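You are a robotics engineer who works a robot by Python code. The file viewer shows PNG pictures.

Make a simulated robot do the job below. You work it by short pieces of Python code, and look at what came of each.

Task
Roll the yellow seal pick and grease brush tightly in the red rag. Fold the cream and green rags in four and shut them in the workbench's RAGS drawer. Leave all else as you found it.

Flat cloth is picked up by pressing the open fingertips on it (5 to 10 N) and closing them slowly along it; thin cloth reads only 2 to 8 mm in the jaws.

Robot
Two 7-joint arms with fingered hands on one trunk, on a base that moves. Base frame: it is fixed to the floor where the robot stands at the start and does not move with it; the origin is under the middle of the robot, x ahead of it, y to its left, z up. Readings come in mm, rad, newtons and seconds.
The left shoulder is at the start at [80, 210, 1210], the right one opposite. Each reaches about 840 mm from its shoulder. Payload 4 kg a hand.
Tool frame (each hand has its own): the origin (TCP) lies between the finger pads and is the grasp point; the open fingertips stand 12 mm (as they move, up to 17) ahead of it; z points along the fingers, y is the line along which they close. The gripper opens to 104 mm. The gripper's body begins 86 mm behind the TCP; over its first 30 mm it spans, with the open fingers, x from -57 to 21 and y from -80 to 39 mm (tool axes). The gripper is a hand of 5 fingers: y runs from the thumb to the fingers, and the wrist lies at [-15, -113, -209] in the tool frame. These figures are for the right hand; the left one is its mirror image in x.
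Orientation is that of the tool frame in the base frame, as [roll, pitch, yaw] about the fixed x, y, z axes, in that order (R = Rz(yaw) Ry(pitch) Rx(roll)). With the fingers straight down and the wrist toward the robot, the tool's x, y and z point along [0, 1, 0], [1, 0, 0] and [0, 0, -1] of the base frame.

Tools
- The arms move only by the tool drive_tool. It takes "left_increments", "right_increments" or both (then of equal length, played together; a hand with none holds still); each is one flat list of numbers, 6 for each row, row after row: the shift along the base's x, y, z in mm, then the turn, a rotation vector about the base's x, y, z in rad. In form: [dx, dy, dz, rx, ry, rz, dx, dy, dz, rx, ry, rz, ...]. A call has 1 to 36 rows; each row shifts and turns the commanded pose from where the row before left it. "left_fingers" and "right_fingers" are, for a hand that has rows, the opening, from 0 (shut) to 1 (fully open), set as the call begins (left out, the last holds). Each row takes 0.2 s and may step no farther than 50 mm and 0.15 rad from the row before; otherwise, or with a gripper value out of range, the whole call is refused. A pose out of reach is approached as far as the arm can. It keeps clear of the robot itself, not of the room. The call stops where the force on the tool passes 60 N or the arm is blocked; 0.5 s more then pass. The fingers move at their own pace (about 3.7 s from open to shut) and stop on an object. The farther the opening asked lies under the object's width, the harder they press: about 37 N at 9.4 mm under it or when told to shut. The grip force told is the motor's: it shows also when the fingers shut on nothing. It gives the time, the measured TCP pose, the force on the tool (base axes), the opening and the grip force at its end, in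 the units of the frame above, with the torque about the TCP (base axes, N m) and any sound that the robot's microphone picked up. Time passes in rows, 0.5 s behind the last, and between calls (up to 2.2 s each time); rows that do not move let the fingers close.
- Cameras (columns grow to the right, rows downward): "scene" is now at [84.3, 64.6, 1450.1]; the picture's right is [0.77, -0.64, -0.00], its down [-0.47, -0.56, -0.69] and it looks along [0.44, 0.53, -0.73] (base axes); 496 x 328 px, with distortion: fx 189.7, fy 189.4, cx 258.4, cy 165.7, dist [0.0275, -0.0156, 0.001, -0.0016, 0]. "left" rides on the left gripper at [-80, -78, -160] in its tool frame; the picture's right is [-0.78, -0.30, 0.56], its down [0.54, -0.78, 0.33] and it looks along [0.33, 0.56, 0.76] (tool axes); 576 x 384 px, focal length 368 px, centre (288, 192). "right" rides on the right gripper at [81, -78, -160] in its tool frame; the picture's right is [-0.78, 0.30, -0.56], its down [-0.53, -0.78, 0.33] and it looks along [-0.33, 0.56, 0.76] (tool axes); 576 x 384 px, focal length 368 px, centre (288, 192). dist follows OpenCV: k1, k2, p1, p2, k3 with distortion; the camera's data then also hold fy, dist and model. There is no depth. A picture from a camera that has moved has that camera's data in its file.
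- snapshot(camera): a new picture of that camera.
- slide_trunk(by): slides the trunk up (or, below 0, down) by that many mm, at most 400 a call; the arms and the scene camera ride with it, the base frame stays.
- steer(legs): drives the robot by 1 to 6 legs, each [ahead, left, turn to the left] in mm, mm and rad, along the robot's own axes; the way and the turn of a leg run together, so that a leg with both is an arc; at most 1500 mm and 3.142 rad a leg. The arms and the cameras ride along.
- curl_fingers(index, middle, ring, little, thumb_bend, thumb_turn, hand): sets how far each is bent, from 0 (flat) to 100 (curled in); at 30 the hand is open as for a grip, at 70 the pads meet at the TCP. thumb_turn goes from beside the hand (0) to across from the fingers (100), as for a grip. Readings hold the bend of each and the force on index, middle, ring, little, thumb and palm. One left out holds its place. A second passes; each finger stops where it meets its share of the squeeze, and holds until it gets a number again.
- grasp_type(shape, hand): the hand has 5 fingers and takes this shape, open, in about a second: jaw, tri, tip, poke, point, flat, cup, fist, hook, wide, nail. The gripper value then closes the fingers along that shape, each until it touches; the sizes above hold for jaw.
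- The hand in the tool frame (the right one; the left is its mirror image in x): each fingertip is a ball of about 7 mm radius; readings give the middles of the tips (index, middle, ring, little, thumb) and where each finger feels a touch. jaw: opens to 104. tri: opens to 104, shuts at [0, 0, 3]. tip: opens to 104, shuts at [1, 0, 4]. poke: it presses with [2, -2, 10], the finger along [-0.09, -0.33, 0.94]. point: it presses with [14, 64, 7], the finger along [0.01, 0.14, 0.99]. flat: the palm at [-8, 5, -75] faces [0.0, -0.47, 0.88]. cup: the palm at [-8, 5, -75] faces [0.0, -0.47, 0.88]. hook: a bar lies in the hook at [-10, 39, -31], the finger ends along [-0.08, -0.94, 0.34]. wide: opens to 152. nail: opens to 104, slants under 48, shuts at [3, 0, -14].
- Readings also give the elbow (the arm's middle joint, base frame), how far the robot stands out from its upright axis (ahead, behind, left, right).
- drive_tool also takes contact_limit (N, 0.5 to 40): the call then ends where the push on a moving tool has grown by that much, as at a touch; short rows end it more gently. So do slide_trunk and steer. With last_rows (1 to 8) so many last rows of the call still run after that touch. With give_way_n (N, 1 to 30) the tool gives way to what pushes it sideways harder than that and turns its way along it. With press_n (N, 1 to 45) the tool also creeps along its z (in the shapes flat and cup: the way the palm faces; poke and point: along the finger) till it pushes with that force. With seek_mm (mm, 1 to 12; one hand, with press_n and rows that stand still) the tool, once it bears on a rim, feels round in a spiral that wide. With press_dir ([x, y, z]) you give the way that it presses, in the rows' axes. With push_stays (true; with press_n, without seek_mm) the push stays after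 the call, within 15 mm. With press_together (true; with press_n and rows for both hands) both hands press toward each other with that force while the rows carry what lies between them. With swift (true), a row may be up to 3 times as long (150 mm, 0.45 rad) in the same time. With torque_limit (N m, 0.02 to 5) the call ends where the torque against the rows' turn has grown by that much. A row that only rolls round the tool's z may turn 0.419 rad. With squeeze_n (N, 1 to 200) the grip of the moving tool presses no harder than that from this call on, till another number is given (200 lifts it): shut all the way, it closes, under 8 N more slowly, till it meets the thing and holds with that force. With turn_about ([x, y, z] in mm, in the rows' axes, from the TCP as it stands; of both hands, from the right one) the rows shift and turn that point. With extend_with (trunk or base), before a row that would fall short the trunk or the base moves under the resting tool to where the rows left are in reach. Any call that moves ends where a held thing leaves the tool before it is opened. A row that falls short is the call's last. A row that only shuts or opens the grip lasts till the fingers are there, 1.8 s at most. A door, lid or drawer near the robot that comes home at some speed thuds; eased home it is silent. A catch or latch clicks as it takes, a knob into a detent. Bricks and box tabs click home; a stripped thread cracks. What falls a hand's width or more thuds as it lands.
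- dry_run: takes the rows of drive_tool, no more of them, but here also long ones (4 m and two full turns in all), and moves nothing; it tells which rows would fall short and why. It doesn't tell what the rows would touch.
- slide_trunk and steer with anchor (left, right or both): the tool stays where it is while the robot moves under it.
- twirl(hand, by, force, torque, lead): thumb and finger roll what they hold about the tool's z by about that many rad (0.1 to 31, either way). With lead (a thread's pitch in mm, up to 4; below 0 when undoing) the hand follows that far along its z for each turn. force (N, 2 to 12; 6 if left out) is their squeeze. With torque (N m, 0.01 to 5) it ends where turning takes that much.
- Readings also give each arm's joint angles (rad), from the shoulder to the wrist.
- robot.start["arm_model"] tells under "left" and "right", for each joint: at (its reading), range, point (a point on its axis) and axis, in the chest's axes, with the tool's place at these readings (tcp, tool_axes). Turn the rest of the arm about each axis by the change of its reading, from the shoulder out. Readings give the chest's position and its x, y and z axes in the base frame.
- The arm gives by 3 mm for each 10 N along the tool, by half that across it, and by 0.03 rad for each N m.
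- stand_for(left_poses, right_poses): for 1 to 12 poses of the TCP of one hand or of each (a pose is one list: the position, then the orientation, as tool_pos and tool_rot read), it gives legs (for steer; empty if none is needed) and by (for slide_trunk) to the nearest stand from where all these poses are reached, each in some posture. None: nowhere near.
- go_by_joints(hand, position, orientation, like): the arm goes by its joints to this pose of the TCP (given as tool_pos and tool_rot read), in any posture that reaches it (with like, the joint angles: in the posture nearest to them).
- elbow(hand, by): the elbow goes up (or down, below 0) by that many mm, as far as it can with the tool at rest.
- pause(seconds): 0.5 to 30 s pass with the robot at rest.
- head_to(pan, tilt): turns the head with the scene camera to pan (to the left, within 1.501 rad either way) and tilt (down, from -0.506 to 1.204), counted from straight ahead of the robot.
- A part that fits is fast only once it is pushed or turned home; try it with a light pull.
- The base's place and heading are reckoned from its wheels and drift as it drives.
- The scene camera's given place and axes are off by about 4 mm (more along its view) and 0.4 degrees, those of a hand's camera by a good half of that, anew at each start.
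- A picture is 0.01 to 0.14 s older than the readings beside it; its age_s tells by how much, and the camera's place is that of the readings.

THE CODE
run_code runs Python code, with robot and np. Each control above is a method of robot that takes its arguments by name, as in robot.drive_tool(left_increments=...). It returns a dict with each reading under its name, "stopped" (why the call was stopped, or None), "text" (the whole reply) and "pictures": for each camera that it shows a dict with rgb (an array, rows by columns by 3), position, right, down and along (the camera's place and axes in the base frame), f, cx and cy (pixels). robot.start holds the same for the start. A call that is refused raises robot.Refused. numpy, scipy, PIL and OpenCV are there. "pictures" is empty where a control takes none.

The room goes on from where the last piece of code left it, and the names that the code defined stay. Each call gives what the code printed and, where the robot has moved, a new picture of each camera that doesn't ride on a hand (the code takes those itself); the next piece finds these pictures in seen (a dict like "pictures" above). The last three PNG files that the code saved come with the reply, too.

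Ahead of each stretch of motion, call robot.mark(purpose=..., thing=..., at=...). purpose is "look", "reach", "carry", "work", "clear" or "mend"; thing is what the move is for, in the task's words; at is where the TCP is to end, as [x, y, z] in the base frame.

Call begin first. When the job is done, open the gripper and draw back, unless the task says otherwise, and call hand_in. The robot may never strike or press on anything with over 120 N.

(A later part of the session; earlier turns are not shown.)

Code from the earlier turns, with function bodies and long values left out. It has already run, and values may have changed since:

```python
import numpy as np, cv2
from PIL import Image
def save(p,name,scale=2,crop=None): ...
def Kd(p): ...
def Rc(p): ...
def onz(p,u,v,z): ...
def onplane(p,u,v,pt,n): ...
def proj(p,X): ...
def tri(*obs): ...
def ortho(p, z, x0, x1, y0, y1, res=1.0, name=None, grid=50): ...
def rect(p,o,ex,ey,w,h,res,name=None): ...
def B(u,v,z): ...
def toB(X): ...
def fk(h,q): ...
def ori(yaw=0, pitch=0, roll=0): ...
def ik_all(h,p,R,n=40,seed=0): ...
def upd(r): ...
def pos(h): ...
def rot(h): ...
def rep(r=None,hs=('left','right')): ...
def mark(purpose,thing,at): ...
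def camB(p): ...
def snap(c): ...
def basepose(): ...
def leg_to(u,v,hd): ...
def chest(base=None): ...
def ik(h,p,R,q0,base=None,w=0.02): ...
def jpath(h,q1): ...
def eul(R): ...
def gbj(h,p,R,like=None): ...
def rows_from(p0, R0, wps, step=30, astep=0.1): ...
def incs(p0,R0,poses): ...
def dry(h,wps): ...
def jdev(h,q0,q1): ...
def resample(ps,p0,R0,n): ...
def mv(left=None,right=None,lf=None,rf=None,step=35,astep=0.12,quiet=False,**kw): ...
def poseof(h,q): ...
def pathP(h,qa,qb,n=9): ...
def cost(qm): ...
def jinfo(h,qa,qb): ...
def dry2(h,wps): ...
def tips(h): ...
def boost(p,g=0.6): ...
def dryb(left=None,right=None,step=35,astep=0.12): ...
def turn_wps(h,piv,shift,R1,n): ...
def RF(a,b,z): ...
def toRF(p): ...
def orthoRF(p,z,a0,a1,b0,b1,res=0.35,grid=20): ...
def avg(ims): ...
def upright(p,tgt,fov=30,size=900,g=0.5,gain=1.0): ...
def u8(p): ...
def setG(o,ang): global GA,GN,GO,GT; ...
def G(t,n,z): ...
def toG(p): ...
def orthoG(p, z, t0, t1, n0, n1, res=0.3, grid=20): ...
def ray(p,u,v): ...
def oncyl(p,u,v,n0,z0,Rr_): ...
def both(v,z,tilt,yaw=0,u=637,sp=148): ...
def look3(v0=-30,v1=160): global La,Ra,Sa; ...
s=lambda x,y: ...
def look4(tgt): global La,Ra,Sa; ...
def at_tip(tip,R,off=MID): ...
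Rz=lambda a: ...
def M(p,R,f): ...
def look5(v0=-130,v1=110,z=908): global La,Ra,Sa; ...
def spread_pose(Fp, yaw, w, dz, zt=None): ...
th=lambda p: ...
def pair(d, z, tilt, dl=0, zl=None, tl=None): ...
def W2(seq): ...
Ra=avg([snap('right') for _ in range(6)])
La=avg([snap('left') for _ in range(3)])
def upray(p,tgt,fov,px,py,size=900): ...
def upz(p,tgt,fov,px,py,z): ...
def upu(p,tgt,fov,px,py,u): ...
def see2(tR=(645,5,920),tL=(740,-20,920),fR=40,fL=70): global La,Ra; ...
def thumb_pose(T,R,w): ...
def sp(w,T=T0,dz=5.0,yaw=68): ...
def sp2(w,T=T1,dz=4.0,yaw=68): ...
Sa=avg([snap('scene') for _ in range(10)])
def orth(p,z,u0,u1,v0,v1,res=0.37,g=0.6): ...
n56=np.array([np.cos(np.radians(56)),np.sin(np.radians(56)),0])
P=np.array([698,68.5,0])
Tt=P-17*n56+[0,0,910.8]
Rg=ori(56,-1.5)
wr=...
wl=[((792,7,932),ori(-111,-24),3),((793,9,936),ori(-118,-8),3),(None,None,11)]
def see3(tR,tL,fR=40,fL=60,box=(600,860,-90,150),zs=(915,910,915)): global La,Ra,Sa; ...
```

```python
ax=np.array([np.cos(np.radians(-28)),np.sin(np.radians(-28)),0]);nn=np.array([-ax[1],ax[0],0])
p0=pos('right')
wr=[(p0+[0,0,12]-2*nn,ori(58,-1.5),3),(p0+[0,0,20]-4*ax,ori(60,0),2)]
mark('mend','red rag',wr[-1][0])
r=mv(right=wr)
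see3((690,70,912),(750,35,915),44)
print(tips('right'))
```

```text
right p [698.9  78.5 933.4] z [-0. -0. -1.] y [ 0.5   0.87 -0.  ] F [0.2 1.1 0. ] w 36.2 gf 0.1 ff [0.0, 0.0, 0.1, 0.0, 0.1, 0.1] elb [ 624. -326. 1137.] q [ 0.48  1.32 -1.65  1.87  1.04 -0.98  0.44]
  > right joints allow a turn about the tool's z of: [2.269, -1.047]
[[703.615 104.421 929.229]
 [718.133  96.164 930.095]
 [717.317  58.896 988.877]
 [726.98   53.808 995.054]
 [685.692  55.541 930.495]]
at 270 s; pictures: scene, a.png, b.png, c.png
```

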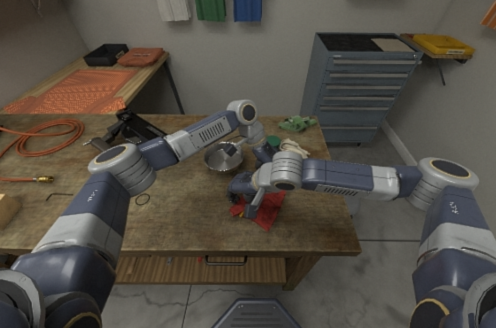

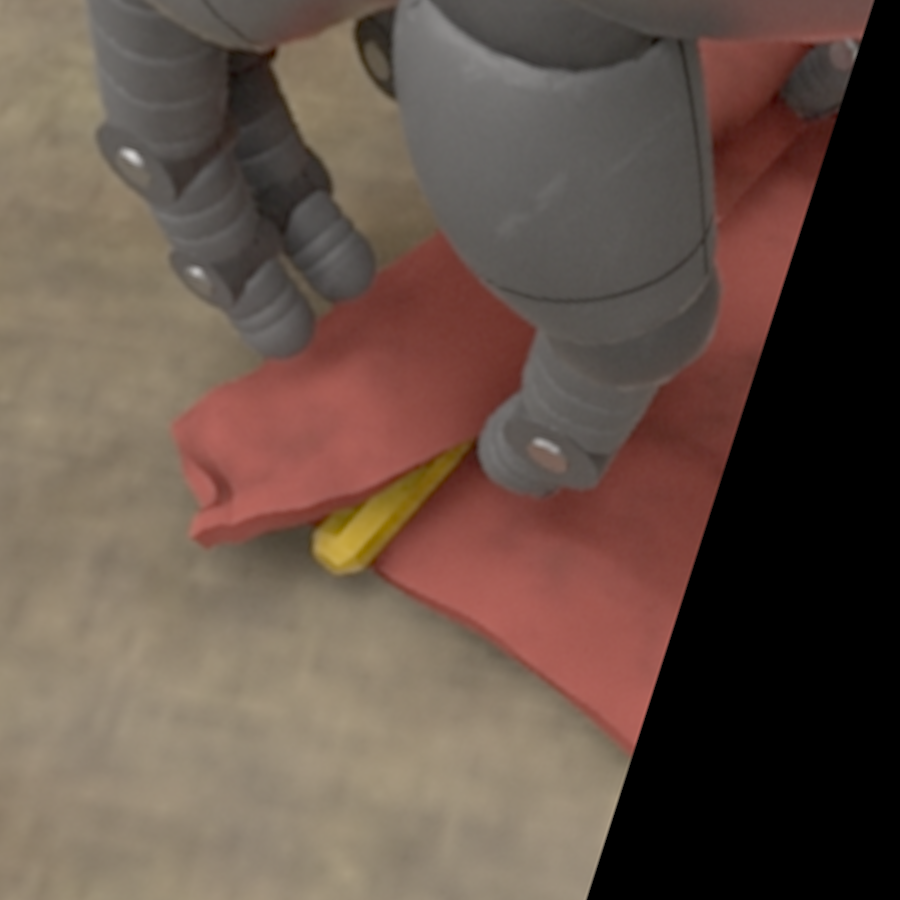

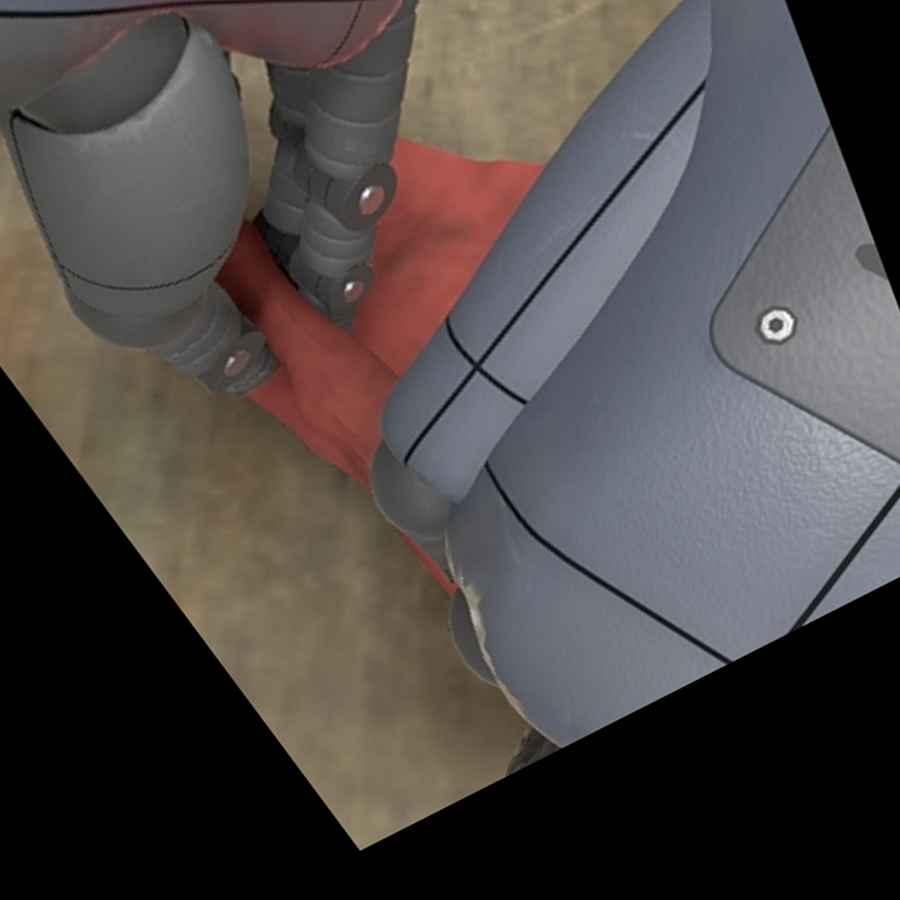

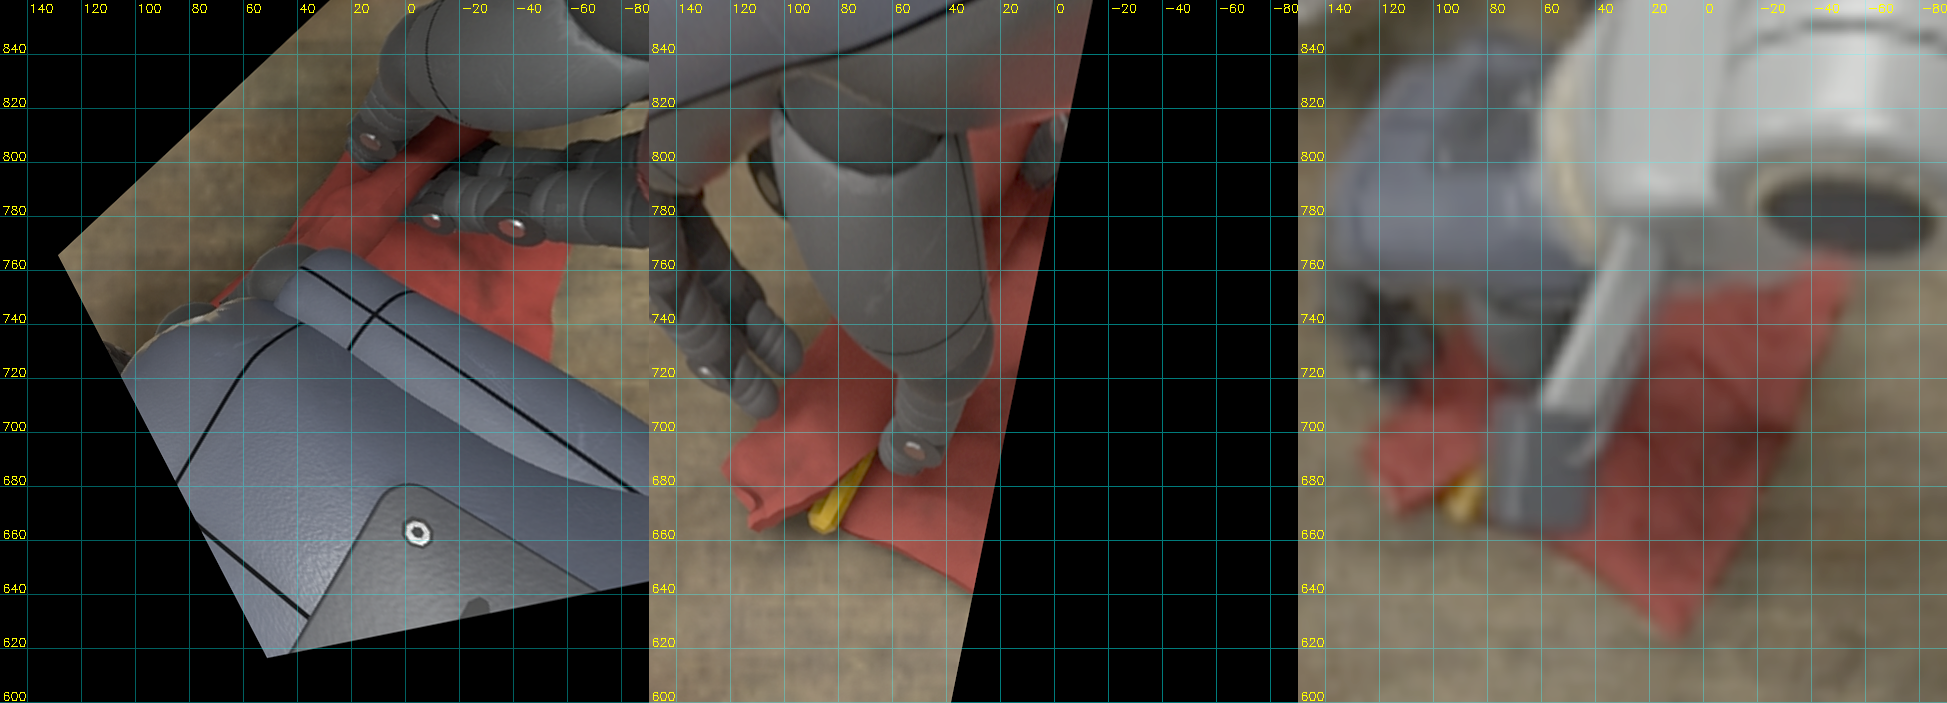

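```python
Bt=np.array([665,87,0.])
def PP(al,off,z): return Bt+al*ax+off*nn+[0,0,z]
def fing_pose(F,R,w): return np.array(F,float)-R@np.array([0,w/2+8,4.0])
R62=ori(62,0)
wr=[(fing_pose(PP(25,47,930),R62,36),R62,2),(fing_pose(PP(23,47,921),R62,36),R62,2),(fing_pose(PP(23,30,923),R62,36),R62,3),(fing_pose(PP(23,14,925.5),R62,36),R62,3),(fing_pose(PP(23,5,926.5),R62,36),R62,2)]
dry('right',wr)
mark('mend','red rag',wr[-1][0])
r=mv(right=wr)
see3((685,65,912),(750,35,915),44)
print(tips('right'))
```

```text
12 every row is in reach
right fingertips at the last pose, as now bent (base frame): [[596.0, 338.0, 926.0], [613.0, 336.0, 926.0], [626.0, 303.0, 985.0], [637.0, 301.0, 992.0], [600.0, 286.0, 928.0]]
right p [675.3  58.1 930.7] z [-0.01 -0.   -1.  ] y [ 0.47  0.88 -0.  ] F [2.8 1.6 2.6] w 36.0 gf 0.0 ff [0.0, 0.0, 0.0, 0.0, 0.0, 0.0] elb [ 608. -348. 1135.] q [ 0.57  1.31 -1.68  1.98  1.04 -0.97  0.42]
  > right joints allow a turn about the tool's z of: [2.443, -1.396]
[[679.138  84.146 926.547]
 [695.135  76.741 926.273]
 [694.441  39.041 986.126]
 [704.277  34.27  992.28 ]
 [662.84   34.7   927.795]]
at 273 s; pictures: scene, a.png, b.png, c.png
```

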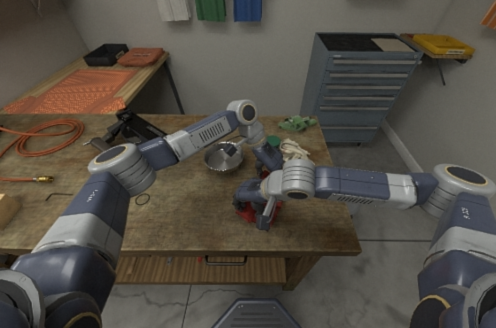

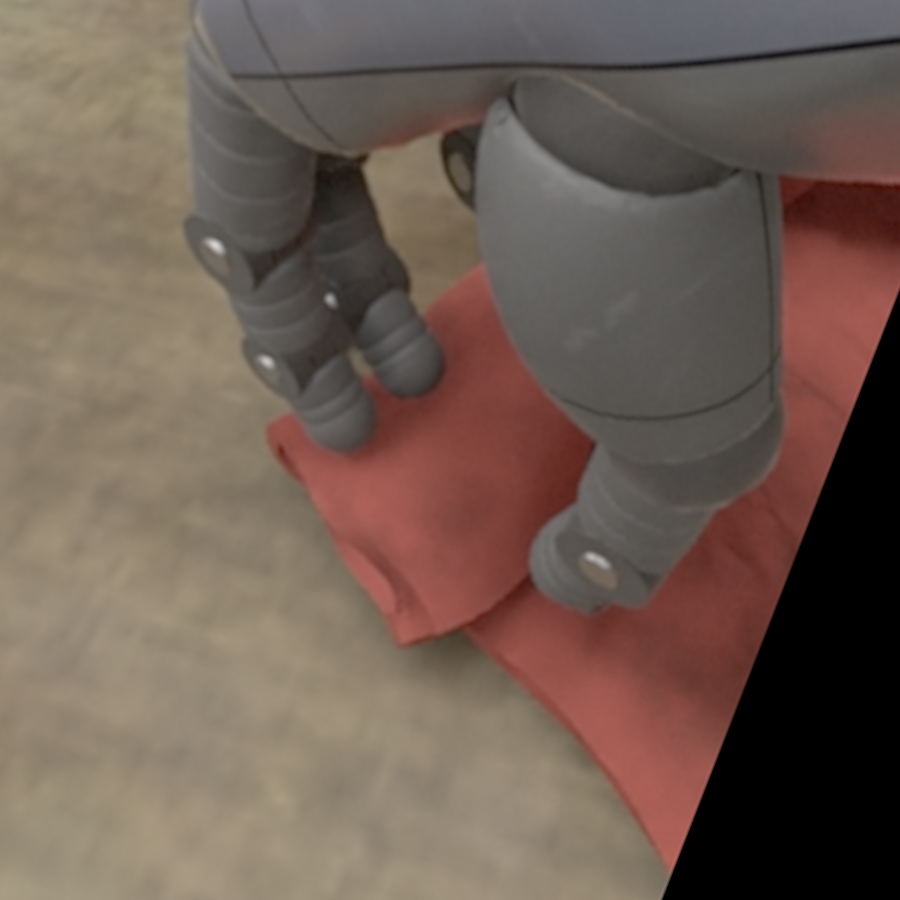

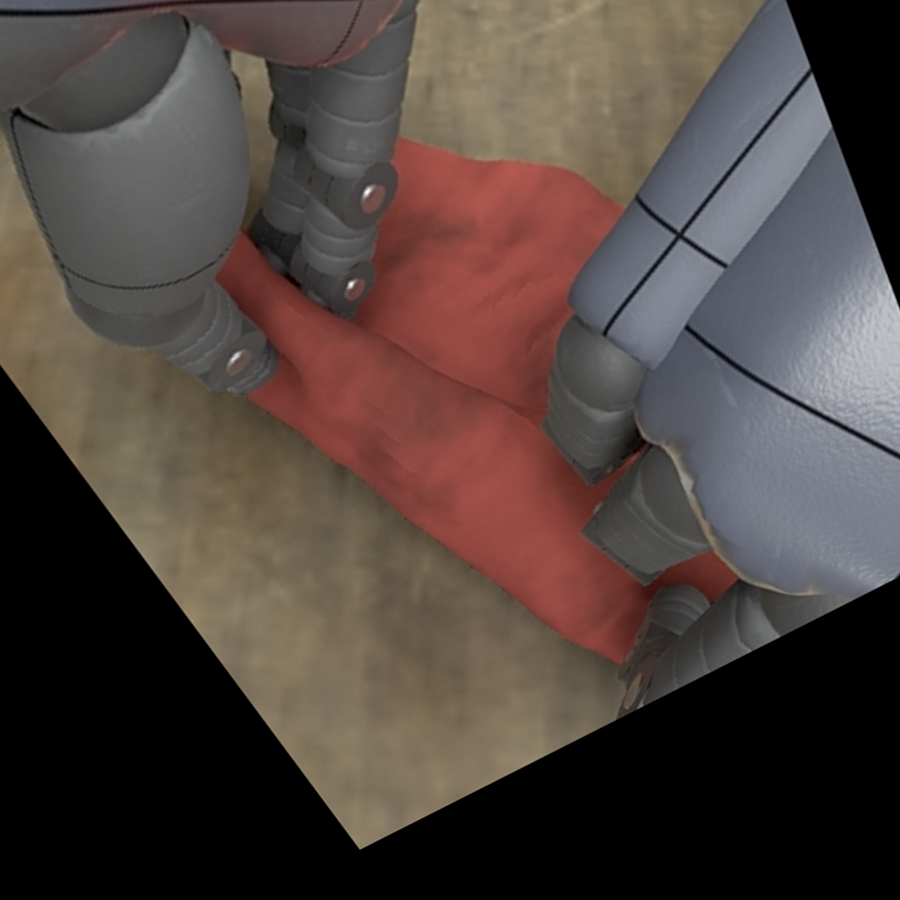

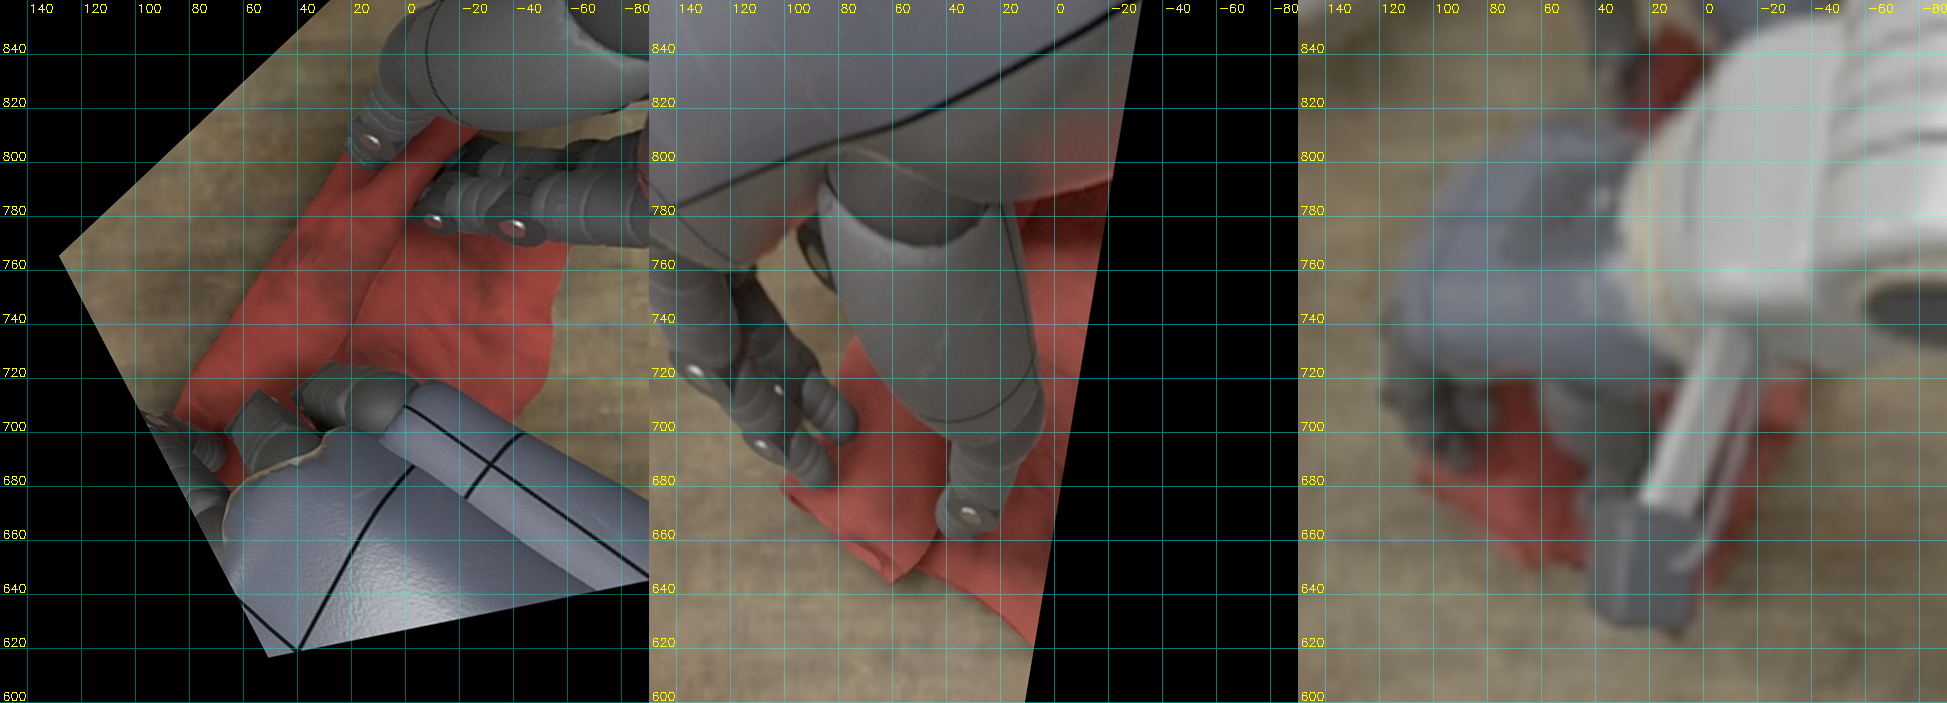

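```python
Rq=ori(62,-1)
wr=[(PP(25,-17,933.5),R62,1),(PP(26,-2.5,933),R62,3),(PP(26,-2.5,922),Rq,3),(PP(26,-2.5,914),Rq,3),(None,None,2)]
mark('reach','red rag',wr[-2][0])
r=mv(right=wr,rf=20/104)
see3((680,72,910),(750,35,915),30)
print(tips('right'))
```

```text
right p [686.   73.1 923. ] z [-0.01 -0.01 -1.  ] y [ 0.47  0.88 -0.02] F [-1.7 -3.4 24.9] w 16.0 gf 1.4 ff [0.0, 0.0, 0.0, 0.0, 0.0, 0.0] elb [ 621. -330. 1135.] q [ 0.49  1.31 -1.68  1.89  1.04 -0.96  0.42]
  > right joints allow a turn about the tool's z of: [2.443, -1.047]
[[683.763  88.079 918.792]
 [699.143  82.287 918.792]
 [705.557  57.321 980.631]
 [714.083  49.739 987.296]
 [680.164  62.988 922.382]]
at 276 s; pictures: scene, a.png, b.png, c.png
```

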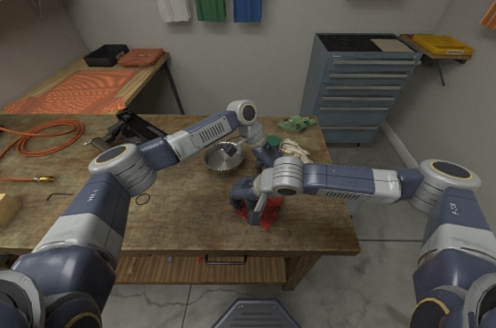

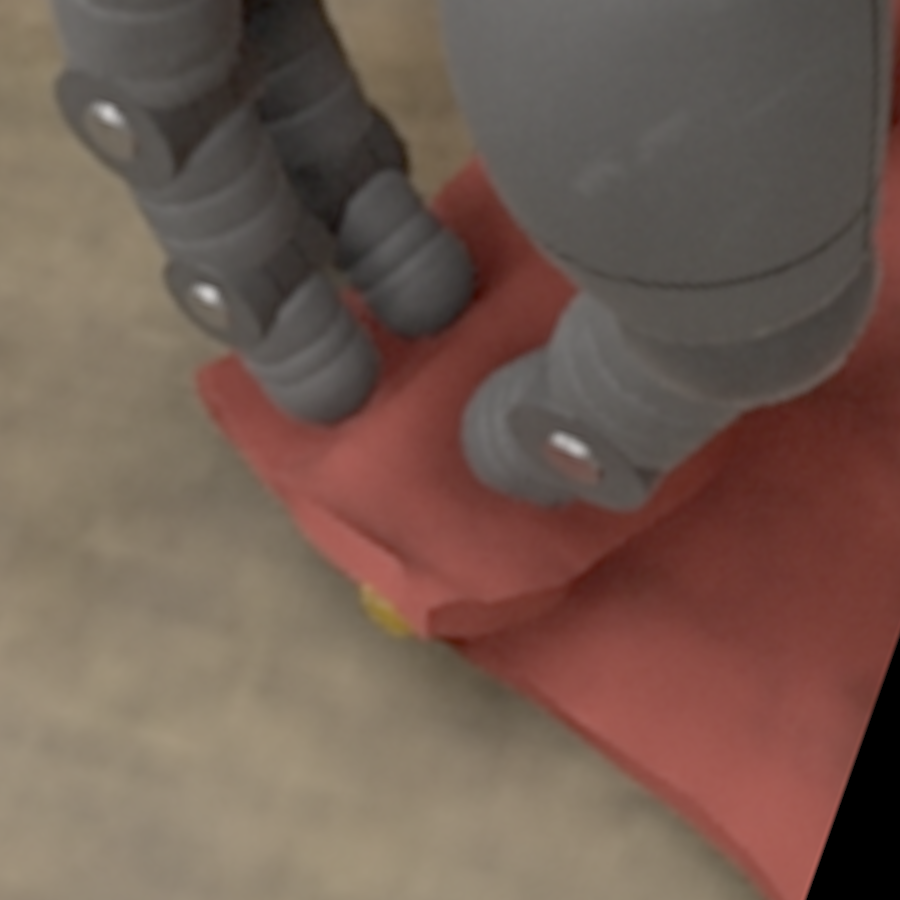

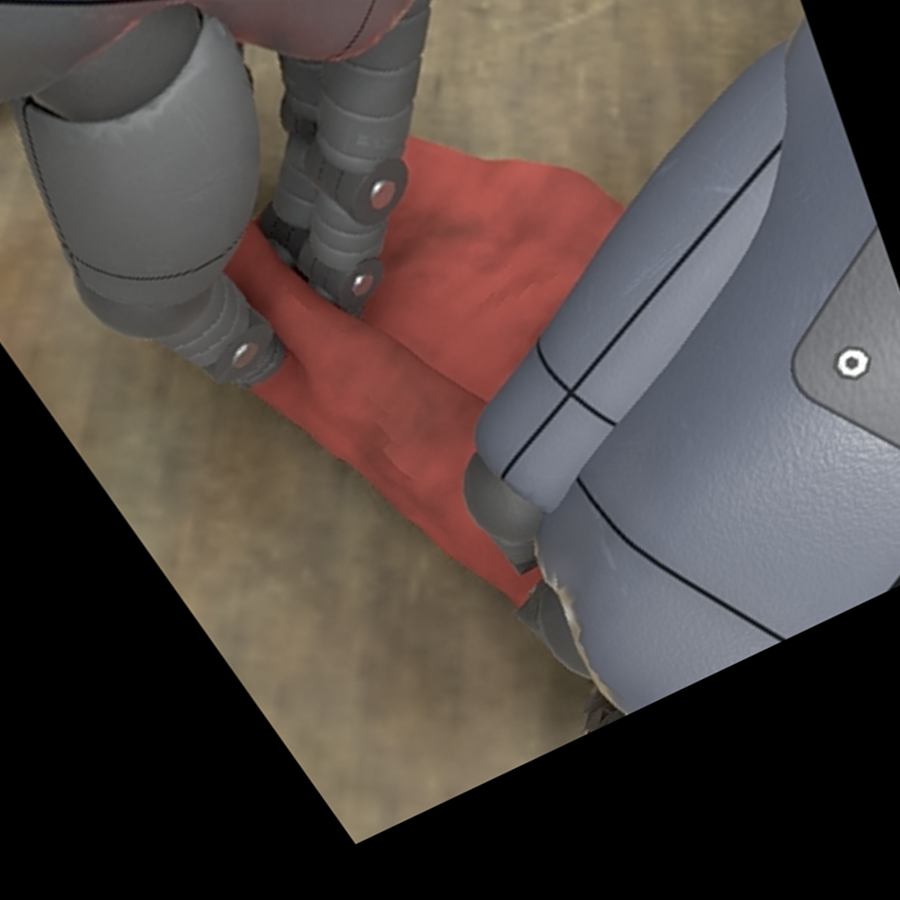

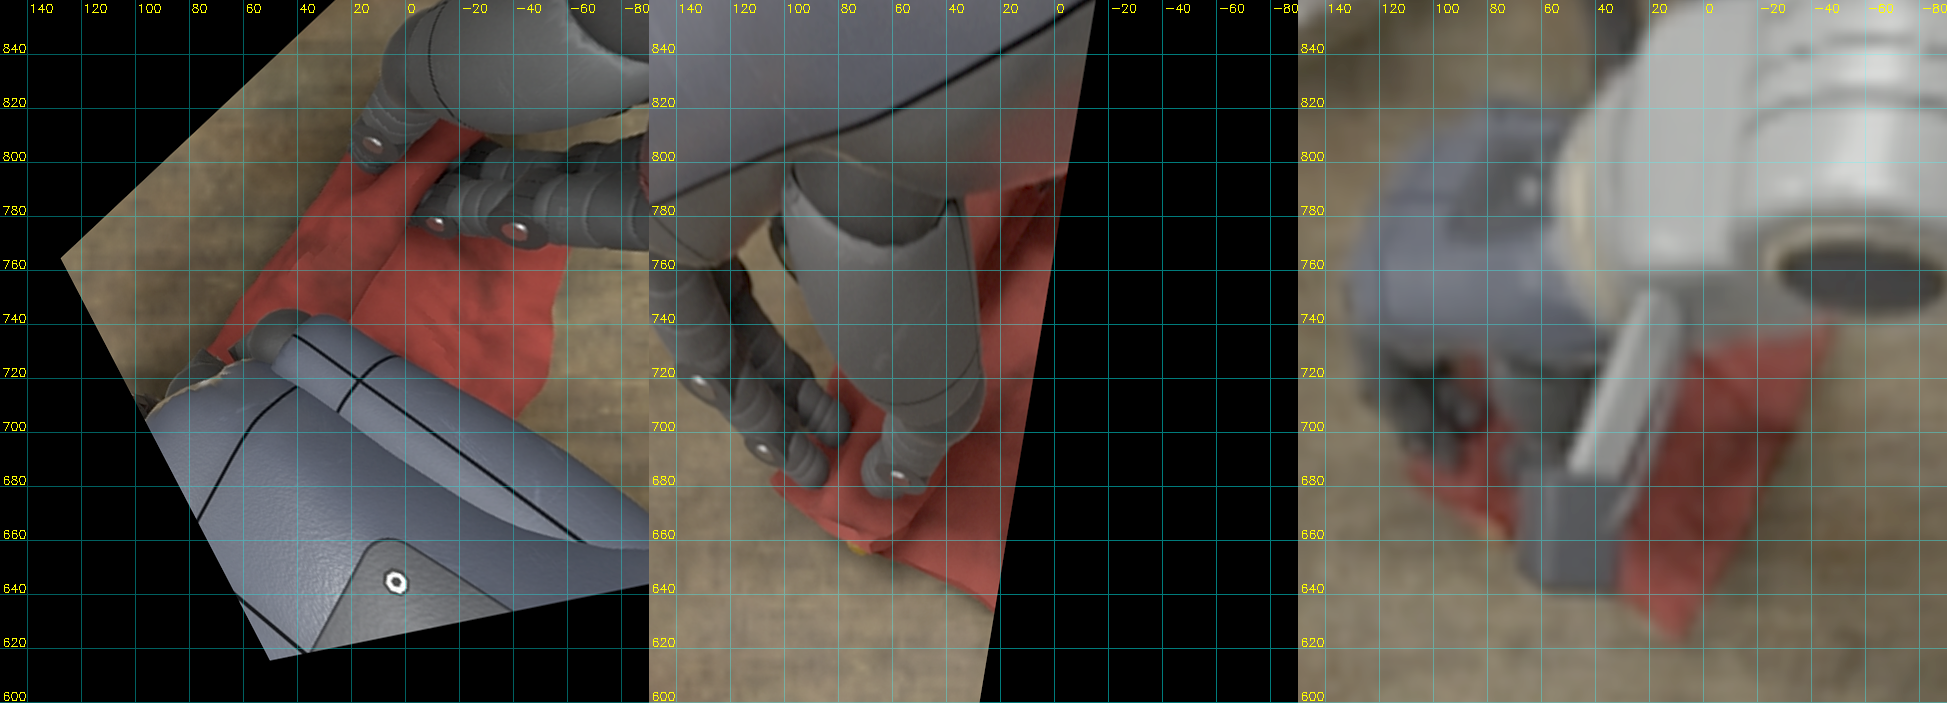

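```python
Rm=ori(62,-14); dzc=np.array([0,0,8.5])
wr=[(fing_pose(PP(26,13,921.5),Rm,20)+dzc,Rm,3),(fing_pose(PP(25,1,921.5),Rm,20)+dzc,Rm,3)]
mark('mend','red rag',wr[-1][0]-dzc)
r=mv(right=wr)
see3((672,60,910),(750,35,915),30)
print(tips('right'))
```

```text
right p [681.2  61.5 929.1] z [-0.11 -0.21 -0.97] y [ 0.45  0.86 -0.24] F [2.  0.8 0.6] w 11.8 gf 1.1 ff [0.0, 0.0, 0.0, 0.0, 0.1, 0.1] elb [ 645. -298. 1168.] q [ 0.36  1.42 -1.64  1.8   1.25 -1.16  0.4 ]
  > right joints allow a turn about the tool's z of: [2.094, -0.873]
[[678.331  75.332 922.286]
 [693.688  69.501 921.782]
 [706.441  56.833 985.605]
 [717.063  49.541 991.738]
 [675.634  49.952 929.385]]
at 278 s; pictures: scene, a.png, b.png, c.png
```

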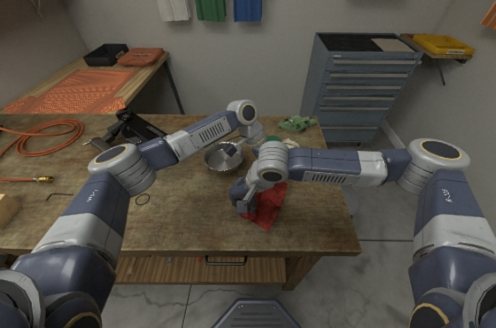

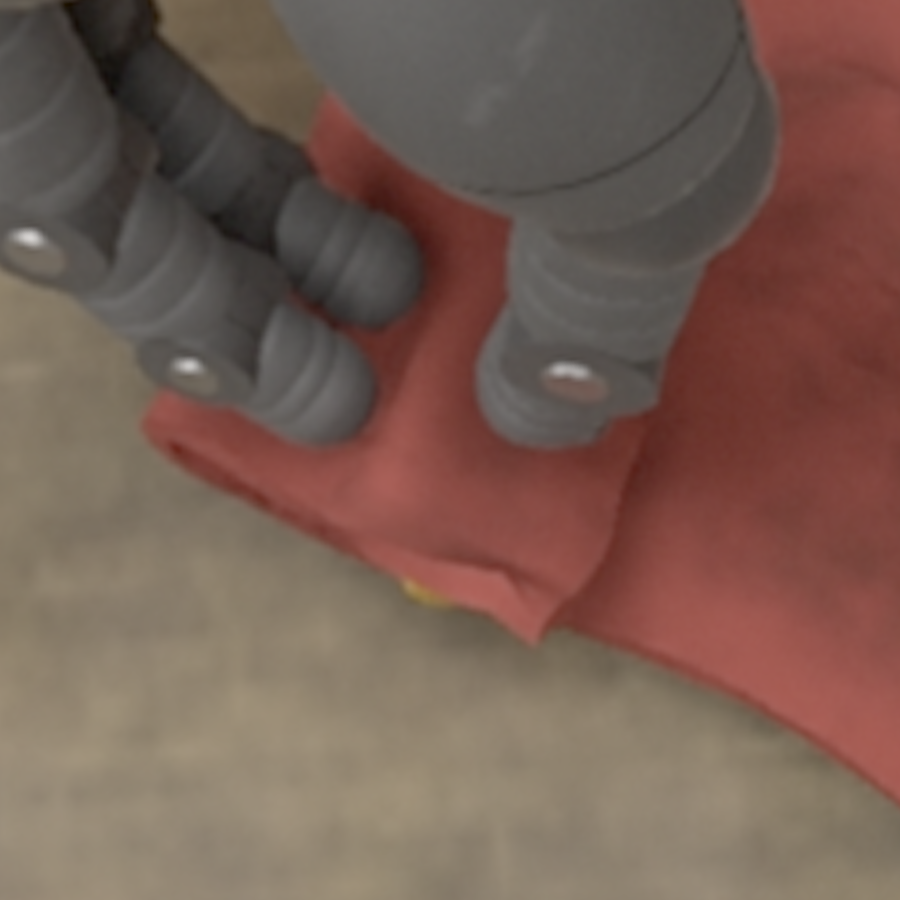

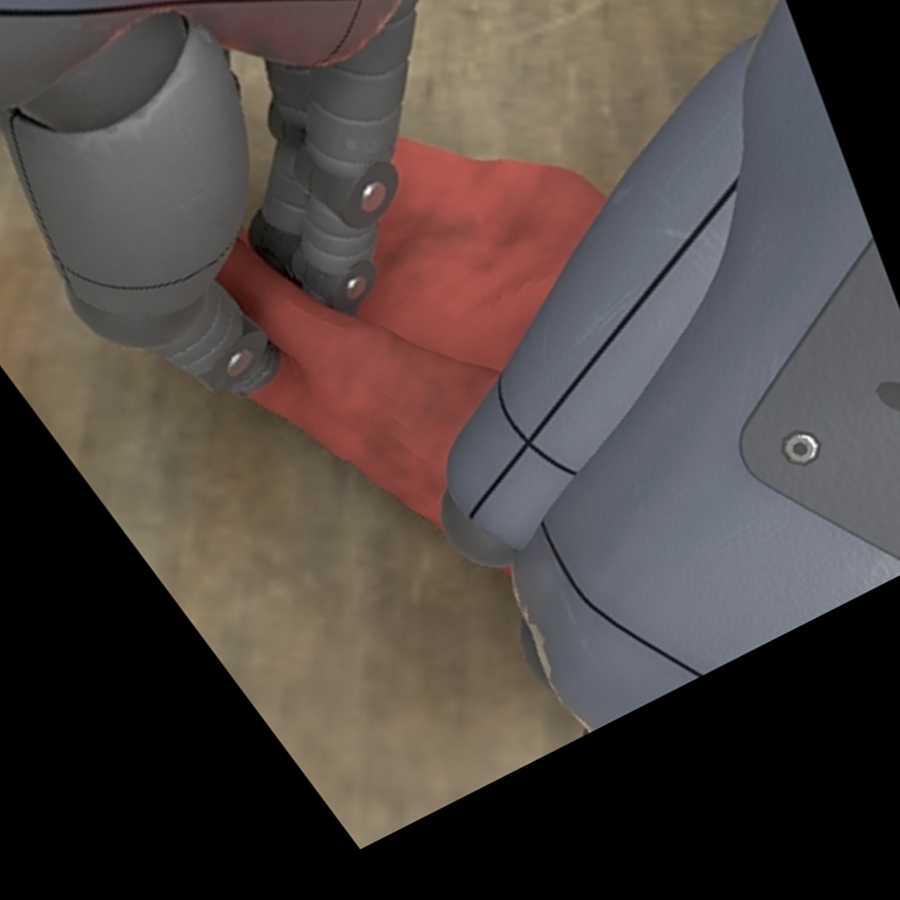

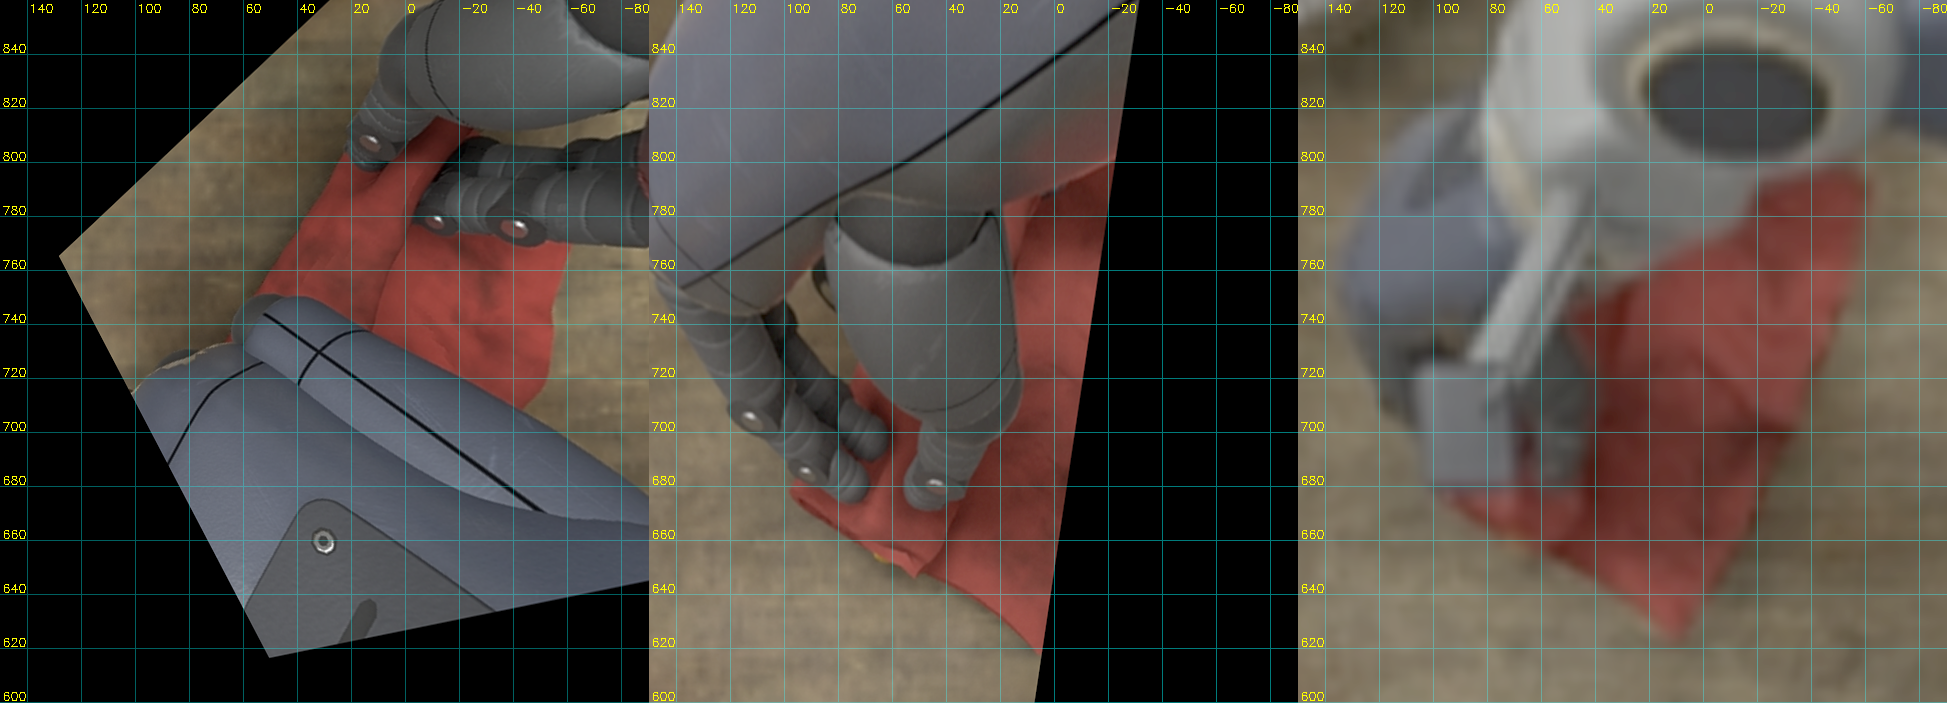

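```python
for px,py in((405,585),(428,595),(450,602)): print(upz(Ra,(672,60,910),30,px,py,906),upz(Ra,(672,60,910),30,px,py,909))
print(Ra['position'])
Image.fromarray(upright(Ra,(660,60,908),14,900,0.5,1.2)).save('a.png')
```

```text
[656.108  66.722 906.   ] [655.14   66.714 909.   ]
[654.609  63.998 906.   ] [653.663  64.031 909.   ]
[653.507  61.378 906.   ] [652.578  61.451 909.   ]
[ 592.532   66.186 1102.9  ]
at 278 s; pictures: a.png
```

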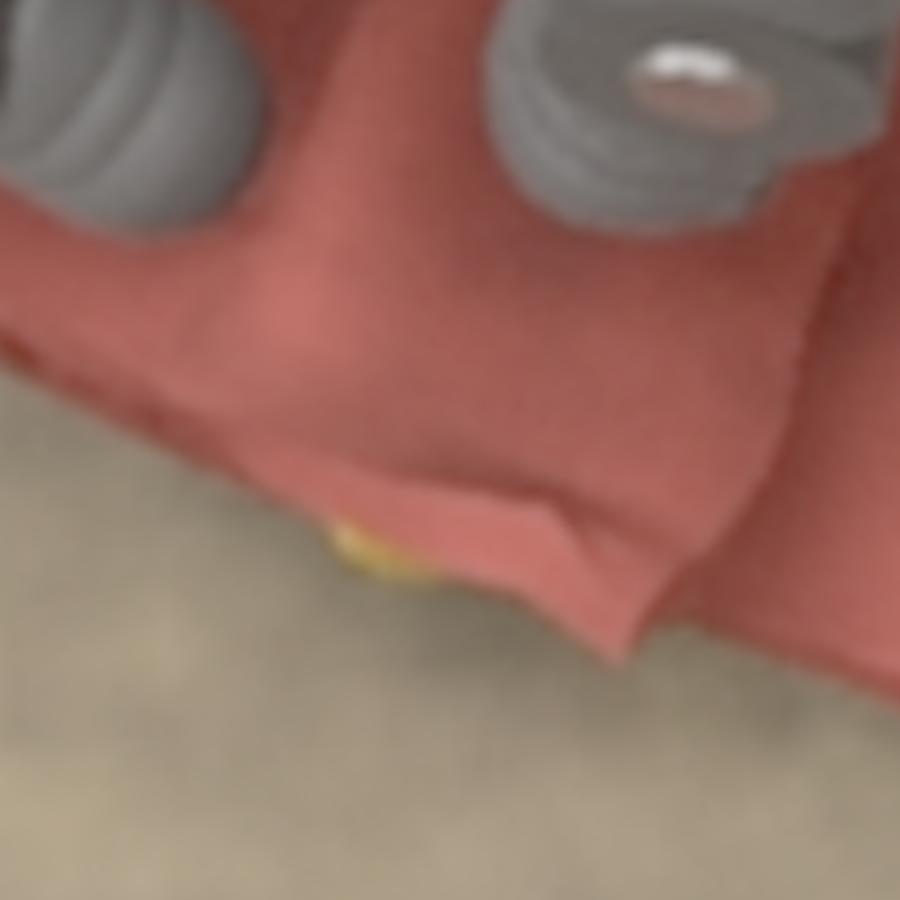

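```python
C=np.array([677.8,53.8,0]); n66=np.array([0.407,0.914,0])
Rm=ori(66,-12);Rq=ori(66,0)
wr=[(fing_pose(C+16*n66+[0,0,922.5],Rm,17),Rm,2),(C+[0,0,926],ori(66,-3),2),(C+[0,0,919.5],Rq,3)]
mark('reach','red rag',C+[0,0,916])
r=mv(right=wr,rf=17.5/104)
r=mv(right=[(None,None,4)],press_n=7)
see3((672,56,910),(750,35,915),30)
print(tips('right'))
```

```text
right p [677.5  53.7 921. ] z [ 0.01  0.   -1.  ] y [0.41 0.91 0.  ] F [1.2 1.6 4.2] w 18.2 gf 0.1 ff [0.0, 0.0, 0.0, 0.0, 0.0, 0.1] elb [ 601. -354. 1128.] q [ 0.6   1.28 -1.7   1.95  1.07 -0.93  0.28]
  > right joints allow a turn about the tool's z of: [2.443, -1.396]
right p [678.2  53.7 919.3] z [ 0.01  0.   -1.  ] y [0.41 0.91 0.01] F [0.9 0.6 6. ] w 17.8 gf 0.0 ff [0.1, 0.1, 0.0, 0.0, 0.1, 0.0] elb [ 600. -354. 1127.] q [ 0.6   1.28 -1.71  1.95  1.07 -0.93  0.28]
  > right joints allow a turn about the tool's z of: [2.443, -1.222]
[[677.414  71.551 914.75 ]
 [691.534  64.684 916.225]
 [697.715  36.589 974.983]
 [708.178  30.668 981.437]
 [670.747  38.267 916.002]]
at 281 s; pictures: scene, a.png, b.png, c.png
```

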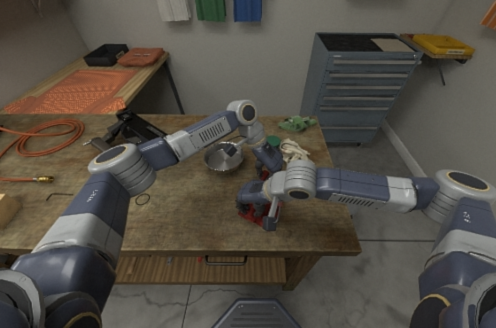

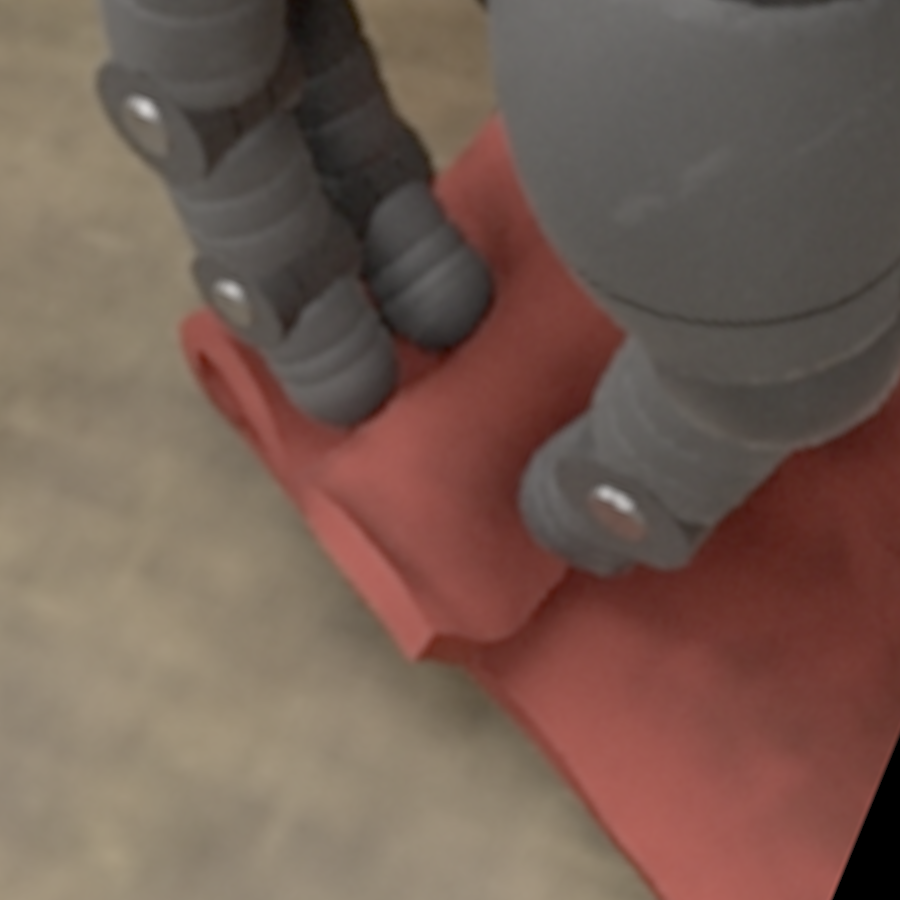

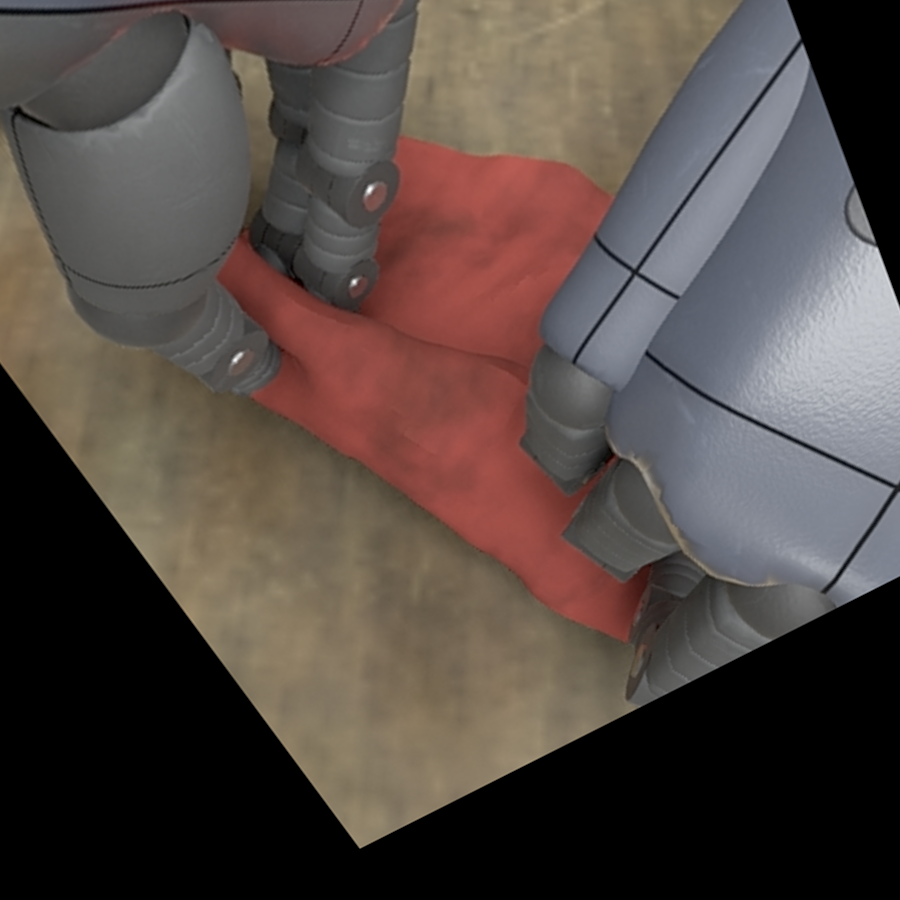

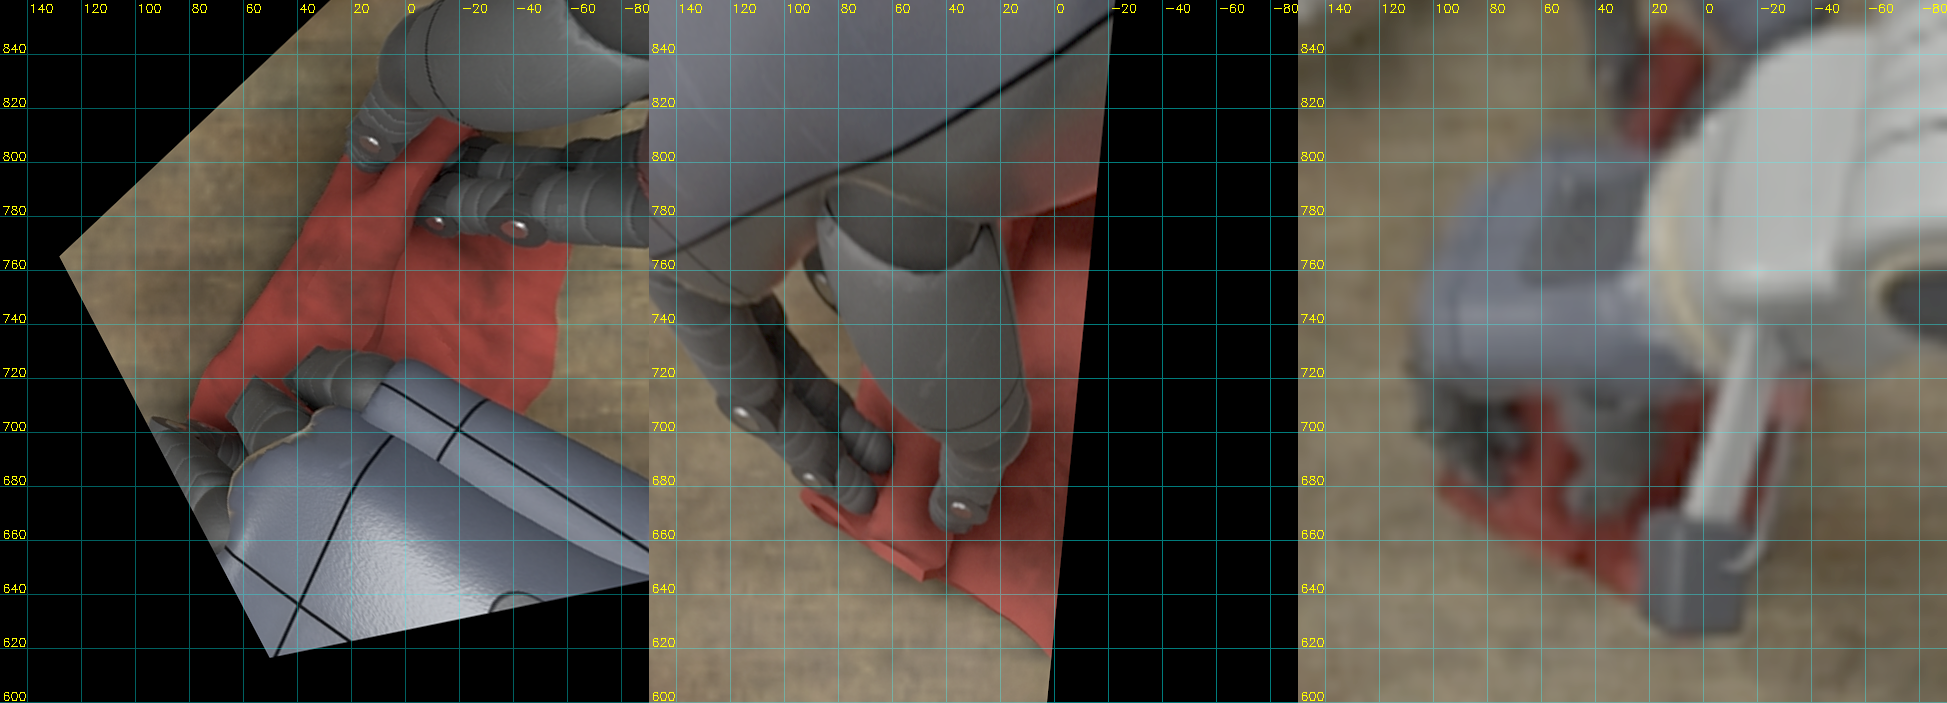

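```python
p0=pos('right')
r=mv(right=[(p0+[0.7,2.0,0],ori(70,0.5),2),(None,None,3)],press_n=9)
print(tips('right'))
see3((672,56,910),(750,35,915),30)
```

```text
right p [678.1  55.4 918. ] z [ 0.  0. -1.] y [0.34 0.94 0.  ] F [-0.3 -1.9  8.2] w 17.8 gf 0.1 ff [0.0, 0.0, 0.0, 0.1, 0.0, 0.1] elb [ 602. -353. 1129.] q [ 0.6   1.28 -1.7   1.92  1.16 -0.9   0.16]
  > right joints allow a turn about the tool's z of: [2.618, -1.222]
[[675.261  72.961 914.538]
 [692.254  66.139 914.173]
 [699.04   39.816 973.624]
 [709.92   34.661 980.043]
 [671.815  39.522 914.738]]
at 283 s; pictures: scene, a.png, b.png, c.png
```

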